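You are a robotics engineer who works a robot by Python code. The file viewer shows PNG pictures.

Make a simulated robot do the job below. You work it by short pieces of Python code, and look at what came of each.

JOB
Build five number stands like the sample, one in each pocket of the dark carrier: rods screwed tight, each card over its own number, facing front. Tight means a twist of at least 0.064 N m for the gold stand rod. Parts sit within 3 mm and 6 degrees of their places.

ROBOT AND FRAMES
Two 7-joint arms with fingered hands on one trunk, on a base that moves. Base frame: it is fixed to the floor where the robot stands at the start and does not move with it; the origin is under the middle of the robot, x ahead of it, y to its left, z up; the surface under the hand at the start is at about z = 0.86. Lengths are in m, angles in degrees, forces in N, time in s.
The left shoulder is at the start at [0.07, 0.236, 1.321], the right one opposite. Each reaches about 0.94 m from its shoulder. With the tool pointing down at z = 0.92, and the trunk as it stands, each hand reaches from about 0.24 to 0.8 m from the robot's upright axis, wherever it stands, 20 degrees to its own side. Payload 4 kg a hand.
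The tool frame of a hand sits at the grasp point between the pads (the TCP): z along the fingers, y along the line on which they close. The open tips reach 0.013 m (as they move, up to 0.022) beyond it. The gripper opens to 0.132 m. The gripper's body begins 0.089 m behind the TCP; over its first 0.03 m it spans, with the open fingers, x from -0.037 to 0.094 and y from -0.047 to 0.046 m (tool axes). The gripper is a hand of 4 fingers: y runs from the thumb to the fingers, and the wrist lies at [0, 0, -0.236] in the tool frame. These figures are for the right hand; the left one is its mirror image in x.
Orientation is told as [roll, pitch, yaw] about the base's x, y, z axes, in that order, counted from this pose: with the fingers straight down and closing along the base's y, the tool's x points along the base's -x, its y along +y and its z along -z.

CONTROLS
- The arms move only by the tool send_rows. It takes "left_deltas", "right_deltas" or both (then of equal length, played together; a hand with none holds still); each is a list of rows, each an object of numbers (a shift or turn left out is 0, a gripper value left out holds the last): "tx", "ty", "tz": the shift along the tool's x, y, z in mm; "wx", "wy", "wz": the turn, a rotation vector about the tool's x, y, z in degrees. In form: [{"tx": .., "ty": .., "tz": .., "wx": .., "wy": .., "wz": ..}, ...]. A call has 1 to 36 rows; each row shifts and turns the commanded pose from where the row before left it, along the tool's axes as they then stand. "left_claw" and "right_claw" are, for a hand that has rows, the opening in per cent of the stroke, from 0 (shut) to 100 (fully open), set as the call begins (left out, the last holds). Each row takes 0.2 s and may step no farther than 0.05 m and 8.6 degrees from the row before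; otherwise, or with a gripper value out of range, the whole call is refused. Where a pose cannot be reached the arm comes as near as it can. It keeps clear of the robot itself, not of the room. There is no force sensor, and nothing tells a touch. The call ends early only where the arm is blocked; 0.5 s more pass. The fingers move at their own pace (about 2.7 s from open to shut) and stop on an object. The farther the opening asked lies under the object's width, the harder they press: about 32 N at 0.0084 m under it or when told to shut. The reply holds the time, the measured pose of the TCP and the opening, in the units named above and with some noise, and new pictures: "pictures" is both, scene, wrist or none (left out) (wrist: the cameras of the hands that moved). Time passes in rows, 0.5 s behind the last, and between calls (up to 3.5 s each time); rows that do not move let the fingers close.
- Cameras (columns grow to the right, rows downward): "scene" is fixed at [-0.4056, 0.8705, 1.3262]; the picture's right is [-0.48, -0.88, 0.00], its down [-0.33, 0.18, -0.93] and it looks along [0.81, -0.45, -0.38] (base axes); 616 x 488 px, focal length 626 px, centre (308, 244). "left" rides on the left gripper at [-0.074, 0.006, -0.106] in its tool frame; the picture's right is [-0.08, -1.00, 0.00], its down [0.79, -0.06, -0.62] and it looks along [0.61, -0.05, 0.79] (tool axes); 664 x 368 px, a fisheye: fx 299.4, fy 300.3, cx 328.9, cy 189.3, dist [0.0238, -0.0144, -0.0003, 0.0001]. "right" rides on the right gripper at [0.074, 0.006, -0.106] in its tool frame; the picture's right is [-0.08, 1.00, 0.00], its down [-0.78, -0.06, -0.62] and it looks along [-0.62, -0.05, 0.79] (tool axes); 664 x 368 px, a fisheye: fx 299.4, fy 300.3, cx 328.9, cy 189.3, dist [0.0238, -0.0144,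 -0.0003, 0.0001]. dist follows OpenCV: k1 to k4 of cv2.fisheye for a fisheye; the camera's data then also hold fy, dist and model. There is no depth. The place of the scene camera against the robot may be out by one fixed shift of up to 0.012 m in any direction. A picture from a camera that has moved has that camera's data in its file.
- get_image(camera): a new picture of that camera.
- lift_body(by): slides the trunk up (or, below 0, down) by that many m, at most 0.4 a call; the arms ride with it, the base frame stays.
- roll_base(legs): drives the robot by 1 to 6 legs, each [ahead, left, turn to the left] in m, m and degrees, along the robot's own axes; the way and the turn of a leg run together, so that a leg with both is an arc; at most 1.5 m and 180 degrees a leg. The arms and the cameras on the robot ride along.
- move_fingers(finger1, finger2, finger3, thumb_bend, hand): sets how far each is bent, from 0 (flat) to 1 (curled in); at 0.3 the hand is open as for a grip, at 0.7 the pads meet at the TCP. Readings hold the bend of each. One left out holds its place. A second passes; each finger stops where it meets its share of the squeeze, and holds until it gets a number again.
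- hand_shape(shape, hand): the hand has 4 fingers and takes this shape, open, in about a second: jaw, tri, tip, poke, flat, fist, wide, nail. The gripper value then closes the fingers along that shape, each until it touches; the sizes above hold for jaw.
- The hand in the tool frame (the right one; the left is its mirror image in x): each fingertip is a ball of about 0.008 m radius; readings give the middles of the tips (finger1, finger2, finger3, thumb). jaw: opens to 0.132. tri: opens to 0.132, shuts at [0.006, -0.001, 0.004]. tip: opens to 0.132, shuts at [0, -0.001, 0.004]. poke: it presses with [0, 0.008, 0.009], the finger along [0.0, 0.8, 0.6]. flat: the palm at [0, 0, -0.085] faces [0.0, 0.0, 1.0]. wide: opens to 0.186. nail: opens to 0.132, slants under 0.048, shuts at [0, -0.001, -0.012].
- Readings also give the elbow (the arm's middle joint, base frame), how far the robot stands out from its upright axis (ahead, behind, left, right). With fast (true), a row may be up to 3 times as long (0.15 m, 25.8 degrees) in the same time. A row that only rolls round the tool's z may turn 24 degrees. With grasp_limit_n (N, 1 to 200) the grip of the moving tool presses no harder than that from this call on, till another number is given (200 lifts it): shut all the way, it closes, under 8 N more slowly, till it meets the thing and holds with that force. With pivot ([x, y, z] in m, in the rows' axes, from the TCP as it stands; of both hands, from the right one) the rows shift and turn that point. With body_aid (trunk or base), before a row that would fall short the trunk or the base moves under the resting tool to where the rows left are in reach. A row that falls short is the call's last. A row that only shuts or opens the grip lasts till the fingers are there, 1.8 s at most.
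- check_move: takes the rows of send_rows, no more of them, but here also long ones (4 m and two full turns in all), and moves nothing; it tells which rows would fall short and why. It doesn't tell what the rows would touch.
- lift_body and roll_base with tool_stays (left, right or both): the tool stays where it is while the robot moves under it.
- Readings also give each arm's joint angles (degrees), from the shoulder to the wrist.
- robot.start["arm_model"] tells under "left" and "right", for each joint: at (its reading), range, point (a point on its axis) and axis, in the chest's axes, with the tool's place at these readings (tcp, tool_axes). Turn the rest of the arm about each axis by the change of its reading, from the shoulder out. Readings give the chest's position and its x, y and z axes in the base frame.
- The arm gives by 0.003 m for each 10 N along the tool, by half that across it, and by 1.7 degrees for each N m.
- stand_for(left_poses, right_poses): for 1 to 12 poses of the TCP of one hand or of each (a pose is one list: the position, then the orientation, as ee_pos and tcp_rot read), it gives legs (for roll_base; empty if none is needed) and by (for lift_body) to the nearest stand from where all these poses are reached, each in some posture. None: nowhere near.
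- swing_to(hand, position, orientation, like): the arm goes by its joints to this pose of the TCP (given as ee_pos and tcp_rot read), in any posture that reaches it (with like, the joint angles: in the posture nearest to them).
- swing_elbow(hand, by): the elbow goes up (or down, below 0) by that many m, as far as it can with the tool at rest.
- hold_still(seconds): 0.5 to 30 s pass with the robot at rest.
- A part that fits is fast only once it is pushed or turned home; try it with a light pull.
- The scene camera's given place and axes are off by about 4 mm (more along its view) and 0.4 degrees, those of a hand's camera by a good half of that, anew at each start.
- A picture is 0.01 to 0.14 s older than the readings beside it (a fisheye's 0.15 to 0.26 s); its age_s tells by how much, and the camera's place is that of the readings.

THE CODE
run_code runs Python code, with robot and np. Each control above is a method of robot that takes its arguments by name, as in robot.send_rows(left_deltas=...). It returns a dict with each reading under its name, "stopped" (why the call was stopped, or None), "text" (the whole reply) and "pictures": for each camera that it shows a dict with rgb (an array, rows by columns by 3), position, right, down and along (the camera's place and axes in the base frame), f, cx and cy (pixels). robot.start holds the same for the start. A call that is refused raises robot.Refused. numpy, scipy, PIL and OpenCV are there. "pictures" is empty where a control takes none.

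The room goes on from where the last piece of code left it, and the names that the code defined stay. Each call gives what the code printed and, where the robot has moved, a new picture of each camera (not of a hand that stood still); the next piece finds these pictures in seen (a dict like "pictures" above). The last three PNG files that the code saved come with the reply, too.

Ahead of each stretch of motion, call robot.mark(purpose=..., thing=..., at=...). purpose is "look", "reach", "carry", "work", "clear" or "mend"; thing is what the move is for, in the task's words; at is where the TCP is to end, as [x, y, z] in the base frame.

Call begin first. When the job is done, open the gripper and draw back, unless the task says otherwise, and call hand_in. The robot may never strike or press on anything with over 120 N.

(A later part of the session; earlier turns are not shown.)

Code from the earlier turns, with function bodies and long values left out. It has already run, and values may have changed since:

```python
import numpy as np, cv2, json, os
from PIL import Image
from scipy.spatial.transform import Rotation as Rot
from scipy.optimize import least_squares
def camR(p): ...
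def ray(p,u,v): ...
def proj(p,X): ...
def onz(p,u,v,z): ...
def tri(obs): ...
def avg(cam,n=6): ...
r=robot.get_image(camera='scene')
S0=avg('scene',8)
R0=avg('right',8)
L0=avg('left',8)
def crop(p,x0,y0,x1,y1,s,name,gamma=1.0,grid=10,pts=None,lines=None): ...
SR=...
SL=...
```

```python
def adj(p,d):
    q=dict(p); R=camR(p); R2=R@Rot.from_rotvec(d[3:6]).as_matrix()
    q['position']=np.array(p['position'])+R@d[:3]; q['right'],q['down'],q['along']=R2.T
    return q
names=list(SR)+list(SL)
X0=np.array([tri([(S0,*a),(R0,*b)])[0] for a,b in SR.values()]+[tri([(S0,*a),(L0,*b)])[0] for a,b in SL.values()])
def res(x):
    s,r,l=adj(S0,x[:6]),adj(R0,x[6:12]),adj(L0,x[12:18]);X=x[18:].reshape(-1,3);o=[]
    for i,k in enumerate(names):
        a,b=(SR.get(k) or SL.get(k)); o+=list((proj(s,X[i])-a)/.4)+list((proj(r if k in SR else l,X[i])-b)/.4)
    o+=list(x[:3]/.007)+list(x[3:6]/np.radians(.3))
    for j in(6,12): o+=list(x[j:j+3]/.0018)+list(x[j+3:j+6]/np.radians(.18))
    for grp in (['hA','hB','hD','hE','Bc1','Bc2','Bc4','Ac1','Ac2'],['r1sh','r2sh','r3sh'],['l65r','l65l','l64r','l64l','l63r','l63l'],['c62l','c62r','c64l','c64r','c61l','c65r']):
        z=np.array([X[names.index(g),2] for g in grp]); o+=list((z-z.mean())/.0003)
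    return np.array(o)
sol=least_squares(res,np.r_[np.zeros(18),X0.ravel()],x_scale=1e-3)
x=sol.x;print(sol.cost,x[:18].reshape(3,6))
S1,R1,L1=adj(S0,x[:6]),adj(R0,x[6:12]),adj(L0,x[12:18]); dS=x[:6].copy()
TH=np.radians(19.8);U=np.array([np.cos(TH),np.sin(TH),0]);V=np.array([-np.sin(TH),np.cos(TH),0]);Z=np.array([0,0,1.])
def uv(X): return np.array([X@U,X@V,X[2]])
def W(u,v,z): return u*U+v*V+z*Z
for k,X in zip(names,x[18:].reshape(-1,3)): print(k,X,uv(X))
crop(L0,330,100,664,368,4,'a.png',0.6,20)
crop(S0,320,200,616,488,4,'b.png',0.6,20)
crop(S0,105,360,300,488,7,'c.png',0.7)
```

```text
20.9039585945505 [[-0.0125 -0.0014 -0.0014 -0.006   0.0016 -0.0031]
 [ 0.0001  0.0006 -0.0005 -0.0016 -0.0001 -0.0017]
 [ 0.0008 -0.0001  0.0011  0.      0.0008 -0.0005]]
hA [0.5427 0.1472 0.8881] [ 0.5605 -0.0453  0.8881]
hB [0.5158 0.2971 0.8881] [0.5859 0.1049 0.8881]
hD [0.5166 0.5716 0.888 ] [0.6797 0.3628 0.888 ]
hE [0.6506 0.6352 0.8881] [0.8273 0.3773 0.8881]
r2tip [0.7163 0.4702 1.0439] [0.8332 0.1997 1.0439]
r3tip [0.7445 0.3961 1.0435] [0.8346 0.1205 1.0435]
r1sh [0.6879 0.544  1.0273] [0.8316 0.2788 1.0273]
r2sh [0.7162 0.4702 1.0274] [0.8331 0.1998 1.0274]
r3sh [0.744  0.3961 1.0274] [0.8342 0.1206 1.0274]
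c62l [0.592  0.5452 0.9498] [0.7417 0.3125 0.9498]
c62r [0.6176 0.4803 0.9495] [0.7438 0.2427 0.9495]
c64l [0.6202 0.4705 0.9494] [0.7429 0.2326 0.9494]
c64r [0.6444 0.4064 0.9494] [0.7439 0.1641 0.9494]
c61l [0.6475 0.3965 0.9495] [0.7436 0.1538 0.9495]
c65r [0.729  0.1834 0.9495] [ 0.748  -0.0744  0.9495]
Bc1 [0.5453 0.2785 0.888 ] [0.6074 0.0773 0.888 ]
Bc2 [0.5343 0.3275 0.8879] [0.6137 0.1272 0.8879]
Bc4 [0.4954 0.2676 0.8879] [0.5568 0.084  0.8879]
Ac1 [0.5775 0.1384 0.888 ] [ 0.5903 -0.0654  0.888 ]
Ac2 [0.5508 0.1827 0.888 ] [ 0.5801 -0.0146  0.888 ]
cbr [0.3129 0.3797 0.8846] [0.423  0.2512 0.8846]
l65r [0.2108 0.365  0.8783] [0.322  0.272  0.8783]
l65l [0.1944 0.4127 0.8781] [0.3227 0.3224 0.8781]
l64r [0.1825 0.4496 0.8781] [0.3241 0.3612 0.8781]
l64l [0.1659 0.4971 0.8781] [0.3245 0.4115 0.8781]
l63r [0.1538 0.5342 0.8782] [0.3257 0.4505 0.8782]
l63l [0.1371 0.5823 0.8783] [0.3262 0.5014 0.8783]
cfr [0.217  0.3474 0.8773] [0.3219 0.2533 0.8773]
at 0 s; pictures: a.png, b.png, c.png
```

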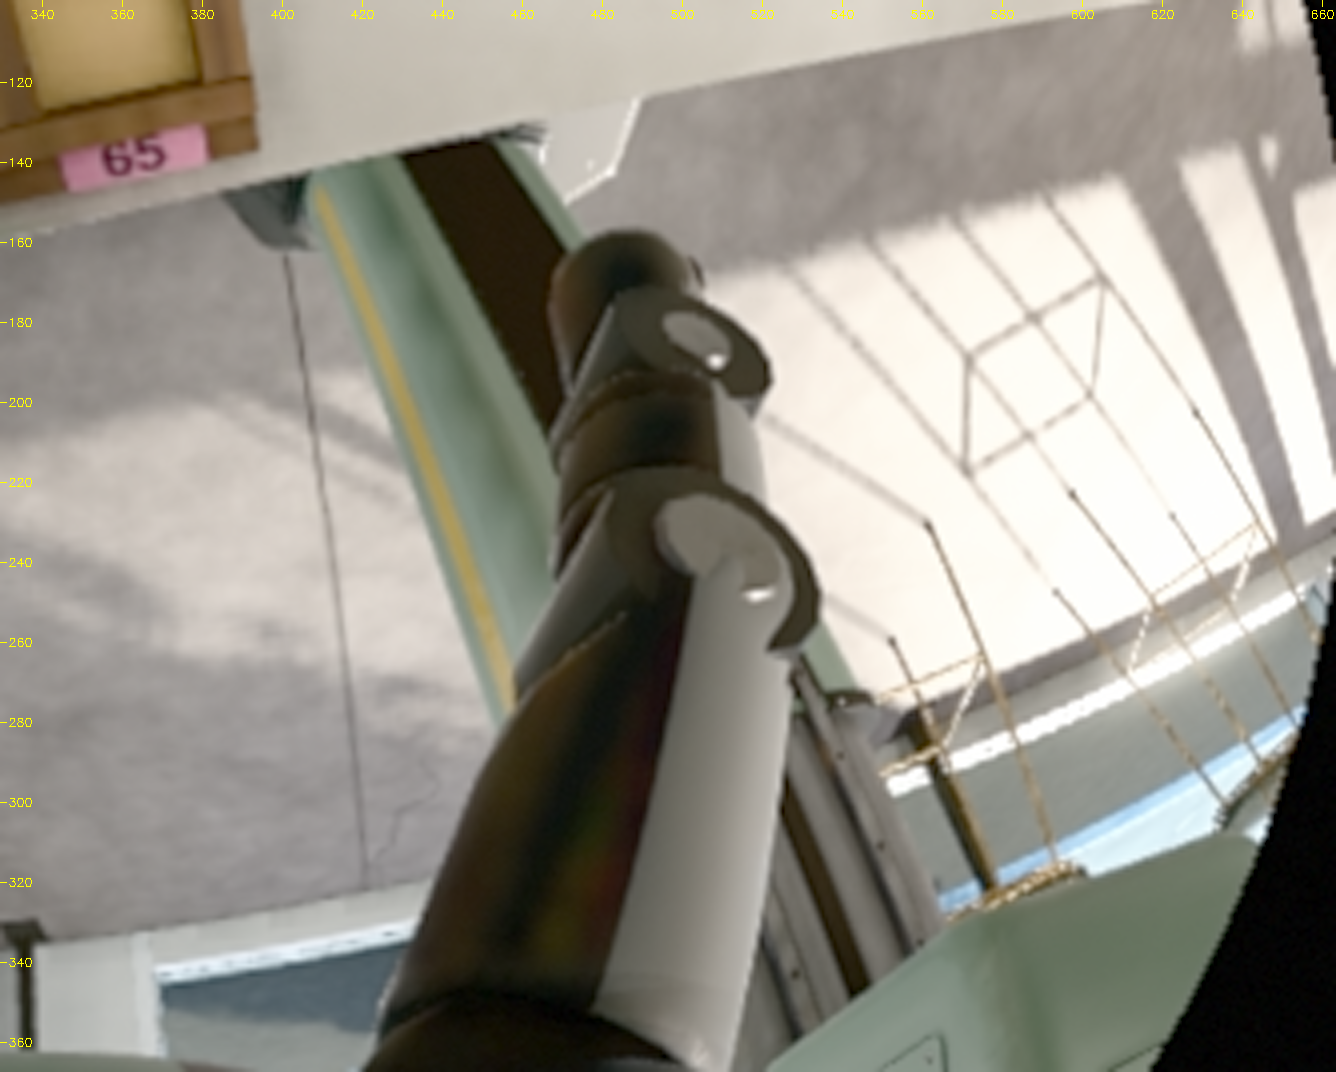

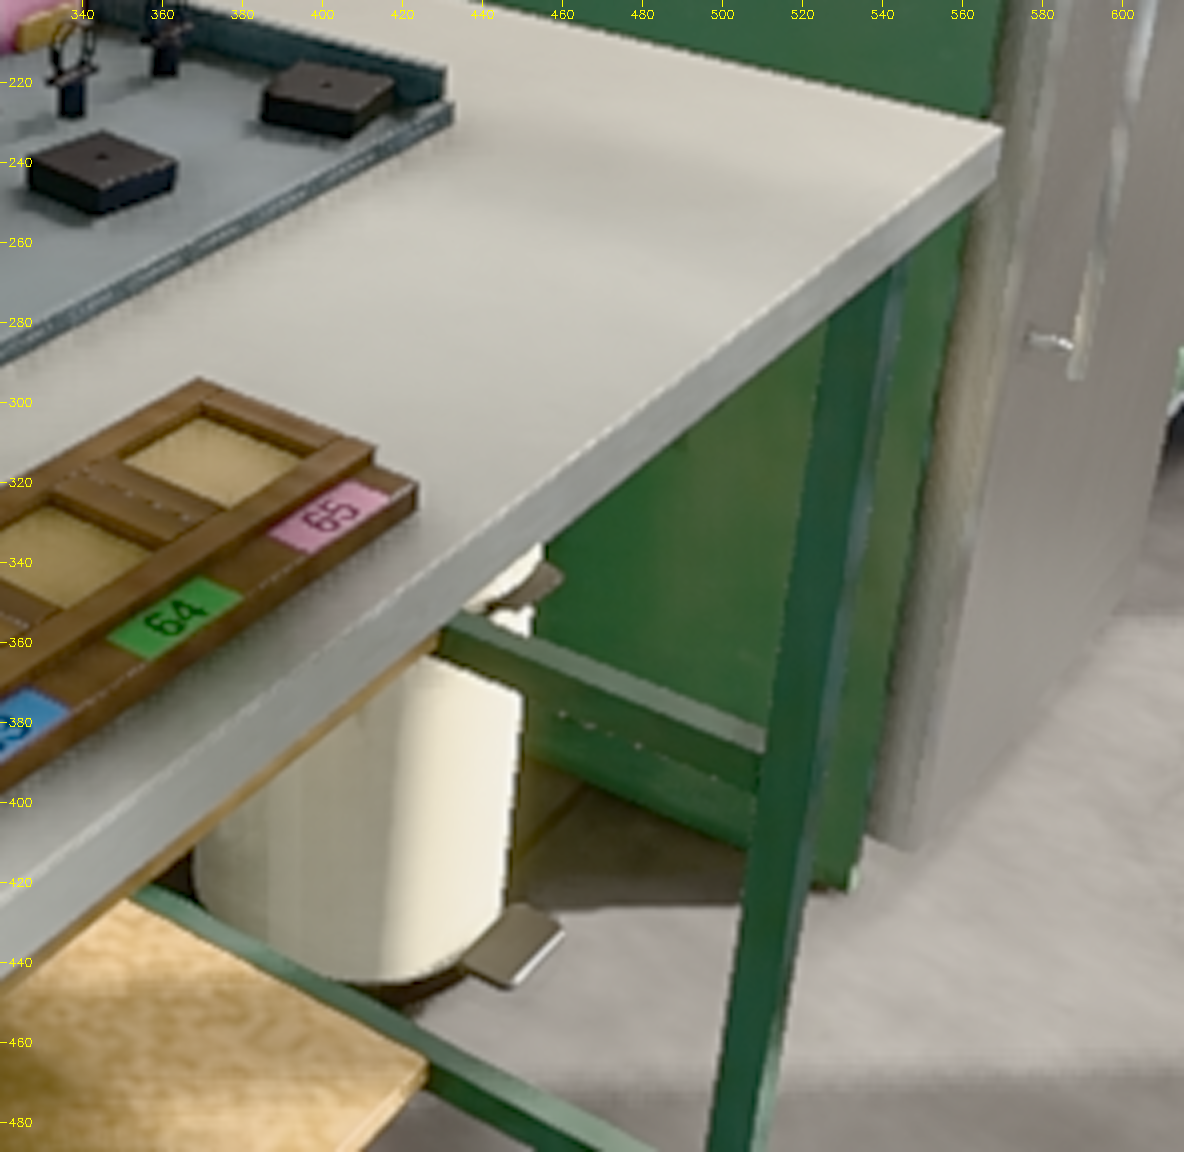

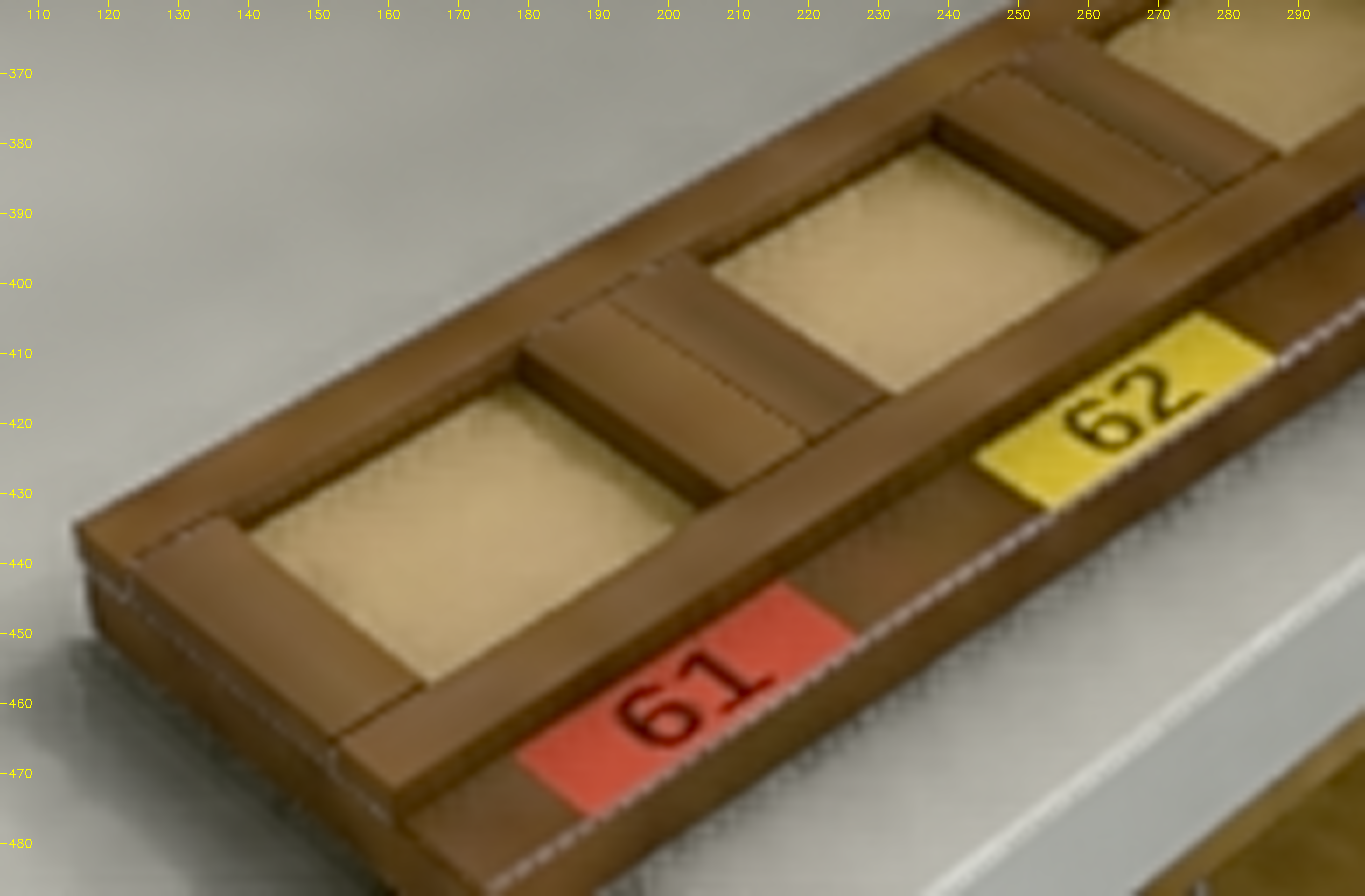

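```python
for nm,(a,b,z) in dict(tcorner=(570,232,.863),tedge1=(430,343,.863),tedge2=(238,486,.863),tback=(302,168,.863),tback2=(0,261,.863),trayFL=(252,326,.863),trayFR=(432.5,230,.863),trayBL=(109,259,.863)).items(): print(nm,uv(onz(S1,a,b,z)))
def onv(p,a,b,v):
    d=ray(p,a,b);o=np.array(p['position']);return o+d*(v-o@V)/(d@V)
def onu(p,a,b,u):
    d=ray(p,a,b);o=np.array(p['position']);return o+d*(u-o@U)/(d@U)
for v in(-.30,-.33,-.36): print(v,'leg',uv(onv(S1,527,277,v)),uv(onv(S1,541,268,v)),'shelf',uv(onv(S1,426,465,v)),'upper',uv(onv(S1,430,356,v)))
print('column',[uv(onz(L1,a,b,.3)) for a,b in[(385,147),(405,162),(465,133)]])
for k,(a,b) in dict(hC=(239.5,285.3),hS=(174.7,256.5)).items(): print(k,uv(onz(S1,a,b,.888)))
for k,(a,b) in dict(p61br=(178.5,409),p61fl=(165,457.5),p62br=(237.7,376),p62fl=(232.5,416.5),p63br=(288,348),p63fl=(288,381.7),p64br=(332,322.3),p64fl=(335.5,352),p65br=(370,300),p65fl=(376.5,327),cbl=(115,434.5)).items(): print(k,uv(onz(S1,a,b,.8846)))
AM=robot.start['arm_model']
def fk(h,q,full=False):
    m=AM[h];R=np.eye(3);t=np.zeros(3);pts=[];ax=[]
    for i in range(7):
        a=np.array(m['axis'][i]);a/=np.linalg.norm(a);p=np.array(m['point'][i])
        pts.append(R@p+t);ax.append(R@a)
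        Ri=Rot.from_rotvec(a*np.radians(q[i]-m['at'][i])).as_matrix()
        t=t+R@(p-Ri@p);R=R@Ri
    P=R@np.array(m['tcp'])+t;T=R@np.array(m['tool_axes']).T
    return (P,T,np.array(pts),np.array(ax)) if full else (P,T)
R00=np.diag([-1.,1,-1])
def Rrpy(rpy): return Rot.from_euler('xyz',rpy,degrees=True).as_matrix()@R00
def rpyR(R): return Rot.from_matrix(R@R00.T).as_euler('xyz',degrees=True)
def ik(h,P,T,q0,it=60):
    rg=np.array(AM[h]['range']);q=np.array(q0,float);mid=rg.mean(1);hw=(rg[:,1]-rg[:,0])/2
    for i in range(it):
        p,t,pts,ax=fk(h,q,True)
        e=np.r_[P-p,.3*Rot.from_matrix(T@t.T).as_rotvec()]
        J=np.vstack([np.cross(ax,p-pts).T,.3*ax.T])
        Ji=J.T@np.linalg.inv(J@J.T+1e-4*np.eye(6))
        g=-((q-mid)/hw)**5*.3; g[6]=0
        dq=Ji@e+(np.eye(7)-Ji@J)@g*(i<it-8)
        dq*=min(1,.3/max(np.abs(dq).max(),1e-9))
        q=np.clip(q+np.degrees(dq),rg[:,0],rg[:,1])
    p,t=fk(h,q);err=np.linalg.norm(np.r_[P-p,.3*Rot.from_matrix(T@t.T).as_rotvec()])
    return q,err,np.minimum(q-rg[:,0],rg[:,1]-q)
print(fk('left',AM['left']['at']))
for h in('left','right'):
    poses=[list(W(*p))+[0,0,20] for p in[(.835,-.04,1.03),(.83,.28,1.03),(.827,.377,.89),(.56,-.045,.89),(.38,.3,.89),(.39,.65,.89),(.38,.3,1.17),(.39,.65,1.17)]]
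    print(h,robot.stand_for(**{h+'_poses':poses})['text'])
```

```text
tcorner [ 0.3054 -0.28    0.863 ]
tedge1 [0.2938 0.2819 0.863 ]
tedge2 [0.2952 0.6457 0.863 ]
tback [ 1.0316 -0.2713  0.863 ]
tback2 [1.0232 0.5567 0.863 ]
trayFL [0.5145 0.4153 0.863 ]
trayFR [ 0.5203 -0.1022  0.863 ]
trayBL [0.8844 0.4205 0.863 ]
-0.3 leg [ 0.3859 -0.3     0.7286] [ 0.3586 -0.3     0.759 ] shelf [ 0.5882 -0.3     0.0776] upper [ 0.6069 -0.3     0.4289]
-0.33 leg [ 0.3969 -0.33    0.7144] [ 0.369  -0.33    0.7455] shelf [ 0.604 -0.33   0.048] upper [ 0.6231 -0.33    0.4076]
-0.36 leg [ 0.4079 -0.36    0.7002] [ 0.3793 -0.36    0.732 ] shelf [ 0.6198 -0.36    0.0183] upper [ 0.6393 -0.36    0.3863]
column [array([-0.0463,  0.2345,  0.3   ]), array([-0.1311,  0.1691,  0.3   ]), array([-0.0587, -0.0781,  0.3   ])]
hC [0.5895 0.3694 0.888 ]
hS [0.757  0.3675 0.888 ]
p61br [0.4147 0.6251 0.8846]
p61fl [0.3619 0.683  0.8846]
p62br [0.4124 0.5368 0.8846]
p62fl [0.3593 0.5936 0.8846]
p63br [0.41   0.4492 0.8846]
p63fl [0.3583 0.5046 0.8846]
p64br [0.4098 0.3581 0.8846]
p64fl [0.3571 0.4151 0.8846]
p65br [0.4098 0.267  0.8846]
p65fl [0.3549 0.3268 0.8846]
cbl [0.4303 0.6969 0.8846]
(array([ 0.3259,  0.4462, -0.1763]), array([[-1.    , -0.0002,  0.0046],
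       [-0.0002,  1.    ,  0.0032],
       [-0.0046,  0.0032, -1.    ]]))
left legs: None
by: None
right legs: [[0.075, 0.075, 0.0], [0.0, 0.0, 90.0]]
by: 0.0
at 0 s; pictures: scene
```

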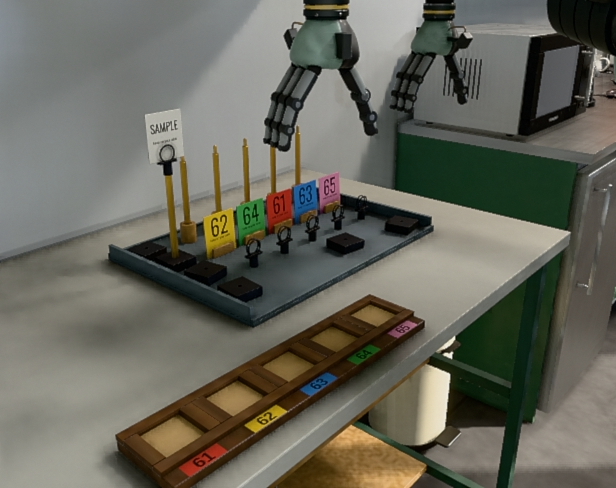

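```python
import time
def rodv(a,th):
    K=np.array([[0,-a[2],a[1]],[a[2],0,-a[0]],[-a[1],a[0],0]])
    return np.eye(3)+np.sin(th)[:,None,None]*K+(1-np.cos(th))[:,None,None]*(K@K)
def fkb(h,q):
    m=AM[h];n=len(q);R=np.tile(np.eye(3),(n,1,1));t=np.zeros((n,3));pts=[];ax=[]
    for i in range(7):
        a=np.array(m['axis'][i]);a/=np.linalg.norm(a);p=np.array(m['point'][i])
        pts.append(R@p+t);ax.append(R@a)
        Ri=rodv(a,np.radians(q[:,i]-m['at'][i]))
        t=t+np.einsum('nij,nj->ni',R,p-Ri@p);R=R@Ri
    return R@np.array(m['tcp'])+t,R@np.array(m['tool_axes']).T,np.stack(pts,1),np.stack(ax,1)
def ikb(h,P,zdir,q0,it=70):
    rg=np.array(AM[h]['range']);n=len(P);q=np.tile(np.array(q0,float),(n,1));zdir=np.broadcast_to(zdir,(n,3))
    for i in range(it):
        p,t,pts,ax=fkb(h,q);z=t[:,:,2]
        w=np.cross(z,zdir);e=np.c_[P-p,.3*np.einsum('ni,nij->nj',w,t[:,:,:2])]
        J=np.concatenate([np.cross(ax,p[:,None]-pts),.3*np.einsum('nki,nij->nkj',ax,t[:,:,:2])],2).transpose(0,2,1)
        Ji=J.transpose(0,2,1)@np.linalg.inv(J@J.transpose(0,2,1)+2e-4*np.eye(5))
        g=(np.exp(-(q-rg[:,0])/12)-np.exp(-(rg[:,1]-q)/12))*.4*(i<it-10);g[:,6]=0
        dq=np.einsum('nij,nj->ni',Ji,e)+g-np.einsum('nij,nj->ni',Ji@J,g)
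        dq*=np.minimum(1,.25/np.maximum(np.abs(dq).max(1),1e-9))[:,None]
        q=np.clip(q+np.degrees(dq),rg[:,0],rg[:,1])
    p,t,pts,ax=fkb(h,q);err=np.linalg.norm(P-p,axis=1)+.3*np.linalg.norm(t[:,:,2]-zdir,axis=1)
    return q,err,np.minimum(q-rg[:,0],rg[:,1]-q)[:,:6],pts
pts_uv=np.array([(.838,-.04,1.02),(.838,-.04,1.08),(.83,.28,1.08),(.827,.377,.885),(.56,-.045,.885),(.748,-.04,.94),(.382,.297,.885),(.388,.655,.885),(.382,.297,1.03),(.388,.655,1.03),(.382,.297,1.17),(.388,.655,1.17)])
out={}
t0=time.time()
for h in('left','right'):
    stands=[(u,v,hd,dz) for u in(0,.05,.1,.14) for v in np.arange(-.05,.56,.1) for hd in((-60,-45,-30,-15,0) if h=='left' else (0,15,30,45,60)) for dz in(-.08,0,.08)]
    Pc=[]
    for u,v,hd,dz in stands:
        Rz=Rot.from_euler('z',hd,degrees=True).as_matrix()
        Pc.append((pts_uv-[u,v,1.3206+dz])@Rz-[.001,.002,0])
    q,err,mg,_=ikb(h,np.vstack(Pc),np.array([0,0,-1.]),AM[h]['at'])
    m=np.where(err<.002,mg.min(1),-err*1000).reshape(len(stands),-1)
    out[h]=(stands,m)
    for u0 in(0,.05,.1,.14):
        idx=[i for i in np.argsort(-m.min(1)) if stands[i][0]==u0][:4]
        for i in idx: print(h,np.round(stands[i],2),np.round(m[i]).astype(int))
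print(time.time()-t0)
```

```text
left [  0.    -0.05 -45.     0.08] [-75   3  17 -53 -57 -63  22 -48   7  14 -89   8]
left [  0.     0.05 -45.     0.  ] [ -54  -64   20   24    2   -3    2   13 -107   16 -111    5]
left [  0.    -0.05 -45.     0.  ] [   5    5   24  -20   11    8   13   16  -36   11 -145    6]
left [  0.     0.05 -45.     0.08] [-161  -71   17   19 -123 -146   13    9  -68   15  -98   13]
left [  0.05  -0.05 -30.    -0.08] [-100 -130    8    1    7    2  -28   21  -63    8  -78    3]
left [  0.05  -0.05 -45.     0.08] [   3   11   32   17  -64    1   19   13    2    8 -155    4]
left [  0.05  -0.05 -30.     0.  ] [ -89  -93   13 -194   -8  -24    6   21  -64   15  -48    5]
left [  0.05   0.05 -45.     0.08] [ -64    1   29   32 -126  -86    9    5 -169   10 -203    9]
left [  0.1   -0.05 -30.    -0.08] [ -22  -46   13   16    7    6 -108   18 -138    4 -145  -23]
left [  0.1   -0.05 -30.     0.  ] [ -15  -18   19  -26  -11    2    2   18  -92   12 -152    0]
left [  0.1   -0.05 -30.     0.08] [ -81  -17   21   33 -169 -103   13   15  -86   19 -125    6]
left [  0.1   -0.05 -45.     0.08] [   9   18   31   38  -88    4   17    5   -6    4 -227    2]
left [  0.14  -0.05 -15.    -0.08] [-161 -180    3    4  -78  -89 -142   22 -180    9  -68    1]
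left [  0.14  -0.05 -15.     0.  ] [-181 -162    8 -108 -175 -156  -20   32 -172   15 -156    5]
left [  0.14  -0.05 -30.     0.08] [ -24    1   27   22 -189  -72   11   12 -129   18 -205    9]
left [  0.14  -0.05 -30.    -0.08] [   2   -5   15   31    5    8 -152   17 -227    6 -205  -71]
right [ 0.    0.15 60.    0.08] [   8  -55    8 -145   33   33   20   22    2   20  -40   18]
right [ 0.    0.15 60.   -0.08] [-123 -168 -104    0   14   26    1   20  -38   17    1    5]
right [ 0.    0.25 45.    0.08] [  10    5   10 -202   40   22   18   20   -6   22  -70   23]
right [ 0.    0.25 45.    0.  ] [   1 -204    4  -90   32    7    7   21  -56   22  -46   21]
right [ 0.05  0.15 60.    0.  ] [ 30  23   0  19  16  31   5  21 -75  21 -65  17]
right [ 0.05  0.15 60.   -0.08] [ 21  16 -56  13   9  22 -34  21 -90  19   1  10]
right [ 0.05  0.15 60.    0.08] [ 23  32   7  22  25  37  17  22 -21  21 -91  20]
right [ 0.05  0.15 45.    0.  ] [   0  -39    7 -106   17    7   15  -52    4   -3    6  -21]
right [ 0.1   0.25 30.    0.  ] [  5   0  11  19  18   8   8 -49 -57 -29 -41 -30]
right [ 0.1   0.25 30.   -0.08] [ -7 -68   7  16  11 -38 -11 -34 -69 -27   4 -41]
right [ 0.1   0.35 15.    0.  ] [  9   4  12  -4  16  14   5 -42 -98 -32 -82  -3]
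right [ 0.1   0.25 30.    0.08] [ 13   7  15  -9  28  20  19 -99   0 -36 -72 -27]
right [ 0.14  0.25 30.    0.  ] [  2 -17  13  20  12   6   5 -69 -90 -52 -73 -48]
right [ 0.14  0.05 60.    0.  ] [  26   20    5   20  -12   24   18 -106    7  -31    8  -76]
right [ 0.14  0.25 30.    0.08] [  11    4   16   23   22   20   17 -112  -23  -57 -106  -49]
right [ 0.14  0.25 30.   -0.08] [ -29 -120    9   18    4 -100  -39  -56 -103  -49    1  -51]
8.935701370239258
at 0 s; pictures: none, as the robot has not moved
```

```python
def ikb(h,P,zdir,q0,it=80):
    rg=np.array(AM[h]['range']);n=len(P);q=np.array(np.broadcast_to(np.array(q0,float),(n,7)));zdir=np.broadcast_to(zdir,(n,3))
    for i in range(it):
        p,t,pts,ax=fkb(h,q);z=t[:,:,2]
        w=np.cross(z,zdir);e=np.c_[P-p,.3*np.einsum('ni,nij->nj',w,t[:,:,:2])]
        J=np.concatenate([np.cross(ax,p[:,None]-pts),.3*np.einsum('nki,nij->nkj',ax,t[:,:,:2])],2).transpose(0,2,1)
        a=np.exp(-(q-rg[:,0])/10);b=np.exp(-(rg[:,1]-q)/10)
        wgt=3e-3*(1 if i<it-25 else .02)
        g=(a-b)*wgt;g[:,6]=0;Hd=(a+b)*wgt*5.7+5e-4
        H=J.transpose(0,2,1)@J+Hd[:,:,None]*np.eye(7)
        dq=np.linalg.solve(H,(np.einsum('nji,nj->ni',J,e)+g)[...,None])[...,0]
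        dq*=np.minimum(1,.3/np.maximum(np.abs(dq).max(1),1e-9))[:,None]
        q=np.clip(q+np.degrees(dq),rg[:,0],rg[:,1])
    p,t,pts,ax=fkb(h,q);err=np.linalg.norm(P-p,axis=1)+.3*np.linalg.norm(t[:,:,2]-zdir,axis=1)
    return q,err,np.minimum(q-rg[:,0],rg[:,1]-q)[:,:6],pts
xs=np.arange(.05,.85,.05);ys=np.arange(.9,-.41,-.05)
GX,GY=np.meshgrid(xs,ys)
seeds=[AM['left']['at'],[121,-9,119,72,-66,-40,0],[80,40,60,90,-60,0,0],[40,30,30,90,-40,0,0]]
maps={}
for z in(-.52,-.44,-.36,-.29,-.22,-.15):
    Pg=np.c_[GX.ravel(),GY.ravel(),np.full(GX.size,z)]
    ms=[]
    for s in seeds:
        q,err,mg,_=ikb('left',Pg,np.array([0,0,-1.]),s); ms.append(np.where(err<.002,mg.min(1),-1))
    maps[z]=np.max(ms,0).reshape(GX.shape)
for zz in((-.52,-.44,-.36),(-.29,-.22,-.15)):
    print(zz,xs)
    for i,y in enumerate(ys): print('%5.2f'%y,' | '.join(' '.join('%2d'%m if m>=0 else ' .' for m in maps[z][i]) for z in zz))
```

```text
33 35 37 32 15 16 19  .  .  .  .  .  .  .
 0.75 46 47 49 50 38 33 31 30 21  .  .  .  .  .  .  . | 34 35 37 41 43 29 19 20 23 20  .  .  .  .  .  . | 23 25 28 31 34 35 31 15  9 19  .  .  .  .  .  .
 0.70 43 43 45 49 43 33 30 29 29 28  .  .  .  .  .  . | 30 31 34 37 40 40 20 19 13 22 23  .  .  .  .  . | 19 20 25 28 31 33 34 25 12  7 19  .  .  .  .  .
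 0.65 40 41 43 46 46 34 30 29 28 28 27  .  .  .  .  . | 28 28 31 35 39 41 30 12  8 12 23 16  .  .  .  . | 15 17 22 26 30 32 33 31 18  8  8 19  .  .  .  .
 0.60 35 36 37 40 45 35 30 28 27 27 28 16  .  .  .  . | 26 26 29 32 36 41 35 16  6  8 21 23  .  .  .  . | 12 14 20 25 29 32 33 31 22 11  3  9 21  .  .  .
 0.55 27 28 29 32 37 34 29 28 27 27 26 31  .  .  .  . | 18 18 20 23 27 33 35 17  8  5 23 20 26  .  .  . | 11 12 14 17 21 27 32 31 23 14  6 19 17  .  .  .
 0.50 20 21 22 25 30 32 29 27 27 26 26 27 23  .  .  . | 10 10 12 16 20 26 29 16  8  3 23 21 23  .  .  . |  3  3  5  9 13 19 26 30 23 14 22 21 13 20  .  .
 0.45 14 14 16 19 24 30 28 27 26 26 26 25 31  .  .  . |  3  4  6  9 14 20 21 13  7 19 20 23 20 25  .  . |  .  .  .  1  6 12 20 28 21 13 19 21 18 18  .  .
 0.40  9  9 11 14 19 25 27 26 26 26 26 25 30  .  .  . |  .  .  0  3  8 14 16 10 11 20 20 21 20 23  .  . |  .  .  .  .  0  7 14 23 18 12 15 16 19 15  .  .
 0.35  5  5  7 11 16 22 26 25 25 25 25 25 28 21  .  . |  .  .  .  .  4 11  9  6 19 20 21 21 20 22  .  . |  .  .  .  .  .  2 10 19 14  9 17 17 17 11 20  .
 0.30  2  3  5  8 13 19 24 25 25 25 25 25 27 27  .  . |  .  .  .  .  1  8  4 19 20 21 21 21 20 20  .  . |  .  .  .  .  .  .  7 14 10 17 18 18 17 15 21  .
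 0.25  1  1  4  7 12 18 24 24 25 25 25 25 27 26  .  . |  .  .  .  .  0  7 15 20 21 21 22 22 21 18  .  . |  .  .  .  .  .  .  7 16 18 18 19 19 18 16 21  .
 0.20  2  .  4  7 11 12 23  9  9 10 13 17 25 23  .  . |  .  .  .  .  0  7 15 21 22 22 22 22 10 24  .  . |  .  .  .  .  .  .  7 16 20 20 20 20 19 16 21  .
 0.15  3  3  5  8 13 12 10  9  9 11 13 17 22 19  .  . |  .  .  .  .  1  9 16 22  .  .  1  5 11 21  .  . |  .  .  .  .  .  0  9 18 21 21 21 21 19 12 18  .
 0.10  6  6  8 11 13 11  9  9  9 11 14 16 19 13  .  . |  .  .  .  0  .  .  .  .  .  .  2  6 12 17  .  . |  .  .  .  .  .  4 12 21 23  .  .  .  1  9 13  .
 0.05  3  .  .  . 11 10  9  9 10 12 15 14 15  .  .  . |  .  .  1  .  .  .  .  .  .  0  3  7 11 12  .  . |  .  .  .  .  .  .  .  .  .  .  .  .  3 12  .  .
-0.00  2  .  .  .  .  9  9 10 11 13 12 12 10  .  .  . |  .  .  .  .  .  .  .  .  .  1  5 10 10  6  .  . |  .  .  .  .  .  .  .  .  .  .  .  .  6  8  .  .
-0.05  1  .  .  .  .  . 10 10 12 11  8  8  2  .  .  . |  .  .  .  .  .  .  .  .  0  3  7  5  5  .  .  . |  .  .  .  .  .  .  .  .  .  .  .  2  2  1  .  .
-0.10  .  .  .  .  . 10 11 12 10  6  5  2  .  .  .  . |  .  .  .  .  .  .  .  0  2  5  3  2  .  .  .  . |  .  .  .  .  .  .  .  .  .  .  .  0  .  .  .  .
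-0.15  .  .  .  . 10 11 11  8  4  1  .  .  .  .  .  . |  .  .  .  .  .  .  0  2  5  1  .  .  .  .  .  . |  .  .  .  .  .  .  .  .  .  .  .  .  .  .  .  .
-0.20  .  .  . 11 10  8  5  1  .  .  .  .  .  .  .  . |  .  .  .  .  .  1  3  1  .  .  .  .  .  .  .  . |  .  .  .  .  .  .  .  .  .  .  .  .  .  .  .  .
-0.25  .  .  6  4  2  0  .  .  .  .  .  .  .  .  .  . |  .  .  .  .  1  .  .  .  .  .  .  .  .  .  .  . |  .  .  .  .  .  .  .  .  .  .  .  .  .  .  .  .
-0.30  .  .  .  .  .  .  .  .  .  .  .  .  .  .  .  . |  .  .  .  .  .  .  .  .  .  .  .  .  .  .  .  . |  .  .  .  .  .  .  .  .  .  .  .  .  .  .  .  .
-0.35  .  .  .  .  .  .  .  .  .  .  .  .  .  .  .  . |  .  .  .  .  .  .  .  .  .  .  .  .  .  .  .  . |  .  .  .  .  .  .  .  .  .  .  .  .  .  .  .  .
-0.40  .  .  .  .  .  .  .  .  .  .  .  .  .  .  .  . |  .  .  .  .  .  .  .  .  .  .  .  .  .  .  .  . |  .  .  .  .  .  .  .  .  .  .  .  .  .  .  .  .
(-0.29, -0.22, -0.15) [0.05 0.1  0.15 0.2  0.25 0.3  0.35 0.4  0.45 0.5  0.55 0.6  0.65 0.7  0.75 0.8 ]
 0.90 37 38 38 32 15  .  .  .  .  .  .  .  .  .  .  . | 32 32 32 31 28  8  .  .  .  .  .  .  .  .  .  . | 28 28 27 27 28  .  .  .  .  .  .  .  .  .  .  .
 0.85 28 30 32 33 33 25 11 17  .  .  .  .  .  .  .  . | 23 24 26 27 27 25 21 10  .  .  .  .  .  .  .  . | 19 20 21 21 21 21 21  9  .  .  .  .  .  .  .  .
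 0.80 21 24 26 28 30 30 27 14 14  .  .  .  .  .  .  . | 16 18 20 22 23 24 22 19 10  .  .  .  .  .  .  . | 11 13 15 17 18 18 17 15 15  .  .  .  .  .  .  .
 0.75 15 18 22 25 27 28 28 25 14 13  .  .  .  .  .  . | 10 13 16 19 21 22 22 20 16 10 14  .  .  .  .  . |  5  8 11 13 15 16 16 14 11  9  .  .  .  .  .  .
 0.70  9 14 18 22 25 27 27 26 22 11 13  .  .  .  .  . |  4  9 12 16 19 21 21 21 18 12  9 12  .  .  .  . |  1  4  8 11 13 15 15 14 12  7  5  .  .  .  .  .
 0.65  4 10 15 20 23 26 27 26 23 17  7 13  .  .  .  . |  0  5 10 14 17 20 21 21 19 14  7  9  .  .  .  . |  .  1  5  9 12 14 15 15 13  9  3  1  .  .  .  .
 0.60  0  7 13 18 22 25 26 26 24 19 11 11 14  .  .  . |  .  2  7 12 16 19 20 20 19 16 10  9 10  .  .  . |  .  .  3  7 11 13 14 15 13 10  5  3  6  .  .  .
 0.55  .  4 11 14 18 24 26 26 24 19 13 18  5  .  .  . |  .  0  6 11 16 19 20 20 19 16 11 16  . 13  .  . |  .  .  2  6 10 13 14 15 13 11  6 12  4  .  .  .
 0.50  .  0  1  5 10 16 23 26 23 19 13 19 12 14  .  . |  .  .  1  4  9 15 20 20 19 16 21 18  9 10  .  . |  .  .  1  6 11 13 15 15 14 11 20 15  1  6  .  .
 0.45  .  .  .  .  2  9 16 25 22 17 19 19 16 12  .  . |  .  .  .  .  1  8 16 20 18 15 19 18 13  0  .  . |  .  .  .  .  4 11 15 15 13 16 19 16  8  5  .  .
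 0.40  .  .  .  .  .  3 11 20 20 15 12 16 17  3 18  . |  .  .  .  .  .  2 10 19 17 14 13 16 15  . 12  . |  .  .  .  .  .  4 13 15 13 11 14 15 10  . 10  .
 0.35  .  .  .  .  .  .  7 16 17 13  7 14 15 10 14  . |  .  .  .  .  .  .  6 15 16 12  7 10 14  4 10  . |  .  .  .  .  .  0  8 15 12  9  8 12 11  .  5  .
 0.30  .  .  .  .  .  .  4 13 13  9 15 15 15 13 13  . |  .  .  .  .  .  .  3 13 13  9  4 12 11  7  9  . |  .  .  .  .  .  .  5 14 10  7  3  9 10  .  6  .
 0.25  .  .  .  .  .  .  2 12 15 16 17 17 16 13 13  . |  .  .  .  .  .  .  1 11 14  5 15 14 13  8  9  . |  .  .  .  .  .  .  4 11  8  4 12 12  9  .  6  .
 0.20  .  .  .  .  .  .  3 12 18 19 19 18 17 13 12  . |  .  .  .  .  .  .  2 12 17 17 17 16 14  8  8  . |  .  .  .  .  .  .  4  7  4  0 15 14 10  .  5  .
 0.15  .  .  .  .  .  .  4 14 21 21 20 19 18 12 16  . |  .  .  .  .  .  .  4 13 20 20 19 18 15  7  7  . |  .  .  .  .  .  .  4  2  . 18 17 15 11  .  4  .
 0.10  .  .  .  .  .  .  8 17 23 22 22 20  .  1 14  . |  .  .  .  .  .  .  . 16 23 22 21 19 16  3 12  . |  .  .  .  .  .  .  .  . 22 21 19 16 11  .  8  .
 0.05  .  .  .  .  .  5 12 21 25  .  .  .  .  3  8  . |  .  .  .  .  .  . 12 20 25 24 22  .  .  .  8  . |  .  .  .  .  .  .  . 22 24 23 21 17 10  2  .  .
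-0.00  .  .  .  .  4 11  .  .  .  .  .  .  .  5  .  . |  .  .  .  .  . 10 17 26  .  .  .  .  .  1  .  . |  .  .  .  .  .  . 20 27 26 24  .  .  .  .  .  .
-0.05  .  .  .  .  .  .  .  .  .  .  .  .  1  2  .  . |  .  .  .  . 11 17  .  .  .  .  .  .  .  1  .  . |  .  .  .  .  . 19 26 26  .  .  .  .  .  1  .  .
-0.10  .  .  .  .  .  .  .  .  .  .  .  .  .  .  .  . |  .  .  . 11 14  .  .  .  .  .  .  .  .  .  .  . |  .  .  .  . 19 20  .  .  .  .  .  .  .  .  .  .
-0.15  .  .  .  .  .  .  .  .  .  .  .  .  .  .  .  . |  .  .  .  .  .  .  .  .  .  .  .  .  .  .  .  . |  .  .  . 10 12  .  .  .  .  .  .  .  .  .  .  .
-0.20  .  .  .  .  .  .  .  .  .  .  .  .  .  .  .  . |  .  .  .  .  .  .  .  .  .  .  .  .  .  .  .  . |  .  .  1  .  .  .  .  .  .  .  .  .  .  .  .  .
-0.25  .  .  .  .  .  .  .  .  .  .  .  .  .  .  .  . |  .  .  .  .  .  .  .  .  .  .  .  .  .  .  .  . |  .  .  .  .  .  .  .  .  .  .  .  .  .  .  .  .
-0.30  .  .  .  .  .  .  .  .  .  .  .  .  .  .  .  . |  .  .  .  .  .  .  .  .  .  .  .  .  .  .  .  . |  .  .  .  .  .  .  .  .  .  .  .  .  .  .  .  .
-0.35  .  .  .  .  .  .  .  .  .  .  .  .  .  .  .  . |  .  .  .  .  .  .  .  .  .  .  .  .  .  .  .  . |  .  .  .  .  .  .  .  .  .  .  .  .  .  .  .  .
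-0.40  .  .  .  .  .  .  .  .  .  .  .  .  .  .  .  . |  .  .  .  .  .  .  .  .  .  .  .  .  .  .  .  . |  .  .  .  .  .  .  .  .  .  .  .  .  .  .  .  .
at 0 s; pictures: none, as the robot has not moved
```

```python
lab='r5 r5up r1up E D A c65 p65lo p61lo p65mid p61mid p65hi p61hi'.split()
pts_uv=np.array([(.838,-.04,1.02),(.838,-.04,1.09),(.83,.28,1.09),(.827,.377,.885),(.68,.363,.885),(.56,-.045,.885),(.748,-.04,.94),(.382,.297,.885),(.388,.655,.885),(.382,.297,1.03),(.388,.655,1.03),(.382,.297,1.17),(.388,.655,1.17)])
mir=np.array([1,-1,-1,1,1,-1,-1])
seedsR=[AM['right']['at'],[13,60,-12,100,-68,0,0],[80,40,-60,90,-60,0,0],[13,110,12,120,-68,-28,0],[40,30,-30,90,-40,0,0]]
print(AM['left']['range'],AM['right']['range'])
stands=[(su,sv,hd,dz) for su in(.22,.26,.30) for sv in(0,.04,.08) for hd in(65,75,85) for dz in(-.04,.04,.12)]
Pc=[];C=[]
for su,sv,hd,dz in stands:
    Rz=Rot.from_euler('z',hd,degrees=True).as_matrix();c=np.array([su,sv,0])-Rz@[.066,-.238,0];C.append(c)
    Pc.append((pts_uv-c-[0,0,1.3206+dz])@Rz)
ms=[];qs=[]
for s in seedsR:
    q,err,mg,_=ikb('right',np.vstack(Pc),np.array([0,0,-1.]),s); ms.append(np.where(err<.002,mg.min(1),-err*1000));qs.append(q)
m=np.max(ms,0).reshape(len(stands),-1);qb=np.array(qs)[np.argmax(ms,0),np.arange(len(q))].reshape(len(stands),-1,7)
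print(lab)
for i in np.argsort(-np.delete(m,3,1).min(1))[:14]: print(np.round(stands[i],2),np.round(C[i][:2],3),np.round(m[i]).astype(int))
i=np.argsort(-np.delete(m,3,1).min(1))[0]
for l,qq in zip(lab,qb[i]): print(l,np.round(qq))
```

```text
[[-66.0, 170.0], [-23.0, 147.0], [-147.0, 147.0], [2.0, 144.0], [-84.0, 84.0], [-115.0, 115.0], [-172.0, 172.0]] [[-66.0, 170.0], [-23.0, 147.0], [-147.0, 147.0], [2.0, 144.0], [-84.0, 84.0], [-115.0, 115.0], [-172.0, 172.0]]
['r5', 'r5up', 'r1up', 'E', 'D', 'A', 'c65', 'p65lo', 'p61lo', 'p65mid', 'p61mid', 'p65hi', 'p61hi']
[ 0.26  0.04 75.    0.04] [0.013 0.038] [ 32  25  21 -53  23  21  31  19  10   5  16   3   7]
[ 0.26  0.04 65.    0.04] [0.016 0.081] [ 34  27  14 -80  23  21  36  19   9   5  17   3   9]
[ 0.26  0.04 85.    0.04] [ 0.017 -0.005] [ 28  21  27 -15  23  21  30  19  12   5  15   3   5]
[ 0.22  0.04 75.    0.04] [-0.027  0.038] [  37   30   14 -146   23   27   35   21    2    9   15    6    2]
[ 0.22  0.04 85.    0.04] [-0.023 -0.005] [ 34  27  23 -85  23  28  33  21   3   8  14   6   0]
[ 0.22  0.08 65.    0.04] [-0.024  0.121] [  37   31   12 -146   23   29   38   17   21    2   18    0   13]
[ 0.22  0.08 75.    0.12] [-0.027  0.078] [ 47  38  10 -83  31  40  46  29  13  10  20   0  15]
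[ 0.22  0.08 75.    0.04] [-0.027  0.078] [  37   30   20 -110   23   29   34   17   22    3   17    0   11]
[ 0.22  0.08 85.    0.04] [-0.023  0.035] [ 34  27  28 -60  23  30  36  17  22   2  15   0   8]
[ 0.3   0.04 75.    0.04] [0.053 0.038] [27 21 23 20 23 16 28 17 17  2 17  0 10]
[ 0.3   0.04 85.    0.04] [ 0.057 -0.005] [23 15 26 23 22 16 28 17 18  2 16  0  8]
[ 0.22  0.08 65.    0.12] [-0.024  0.121] [ 25  39  12 -46  29  40  50  28  11   9  20  -2  17]
[ 0.22  0.04 65.    0.04] [-0.024  0.081] [ 36  30   8 -30  23  28  39  21  -2   9  15   7   4]
[ 0.3   0.04 65.    0.04] [0.056 0.081] [31 24 17 18 23 16 33 17 13  2 18 -3 12]
r5 [ 14. 115. -75.  74. -35.  38.  82.]
r5up [ 15. 122. -71.  75. -43.  42.  82.]
r1up [-43. 126.  -8.  62. -47.  47.   0.]
E [  72.   41. -147.   12.  -33.   60.   78.]
D [  84.   65. -114.   71.  -61.    6.   81.]
A [ -3. 115. -90. 123.   2.  -7.  -0.]
c65 [ 20. 116. -88.  93. -24.  21.  82.]
p65lo [  83.   61. -118.  125.  -63.  -21.   -1.]
p61lo [  81.    1. -137.   25.  -57.   36.    1.]
p65mid [ 118.   62. -128.  139.  -72.   -1.   -2.]
p61mid [ 100.    9. -130.   45.  -68.   34.   81.]
p65hi [ 149.   60. -131.  141.  -77.   26.   -2.]
p61hi [ 115.    5. -140.   45.  -73.   50.    1.]
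at 0 s; pictures: none, as the robot has not moved
```

```python
st=robot.start
PL=np.array(st['left_ee_pos']);RL=Rrpy(st['left_tcp_rot'])
tips=[PL+RL@np.array(t) for t in st['left_fingertips']]
lines=[]
for x in(0.034,):
    for y in np.arange(-.1,.101,.02): lines.append(proj(S1,np.array([PL+RL@[x,y,z] for z in(-.2,.02)])))
    for z in np.arange(-.2,.021,.02): lines.append(proj(S1,np.array([PL+RL@[x,y,z] for y in(-.1,.1)])))
crop(S0,250,0,400,160,8,'a.png',0.6,pts=proj(S1,np.array(tips)))
crop(S0,250,0,400,160,8,'b.png',0.6,lines=lines)
PR=np.array(st['right_ee_pos']);RR=Rrpy(st['right_tcp_rot'])
crop(S0,380,0,490,125,9,'c.png',0.6,pts=proj(S1,np.array([PR+RR@np.array(t) for t in st['right_fingertips']])))
```

```text
at 0 s; pictures: a.png, b.png, c.png
```

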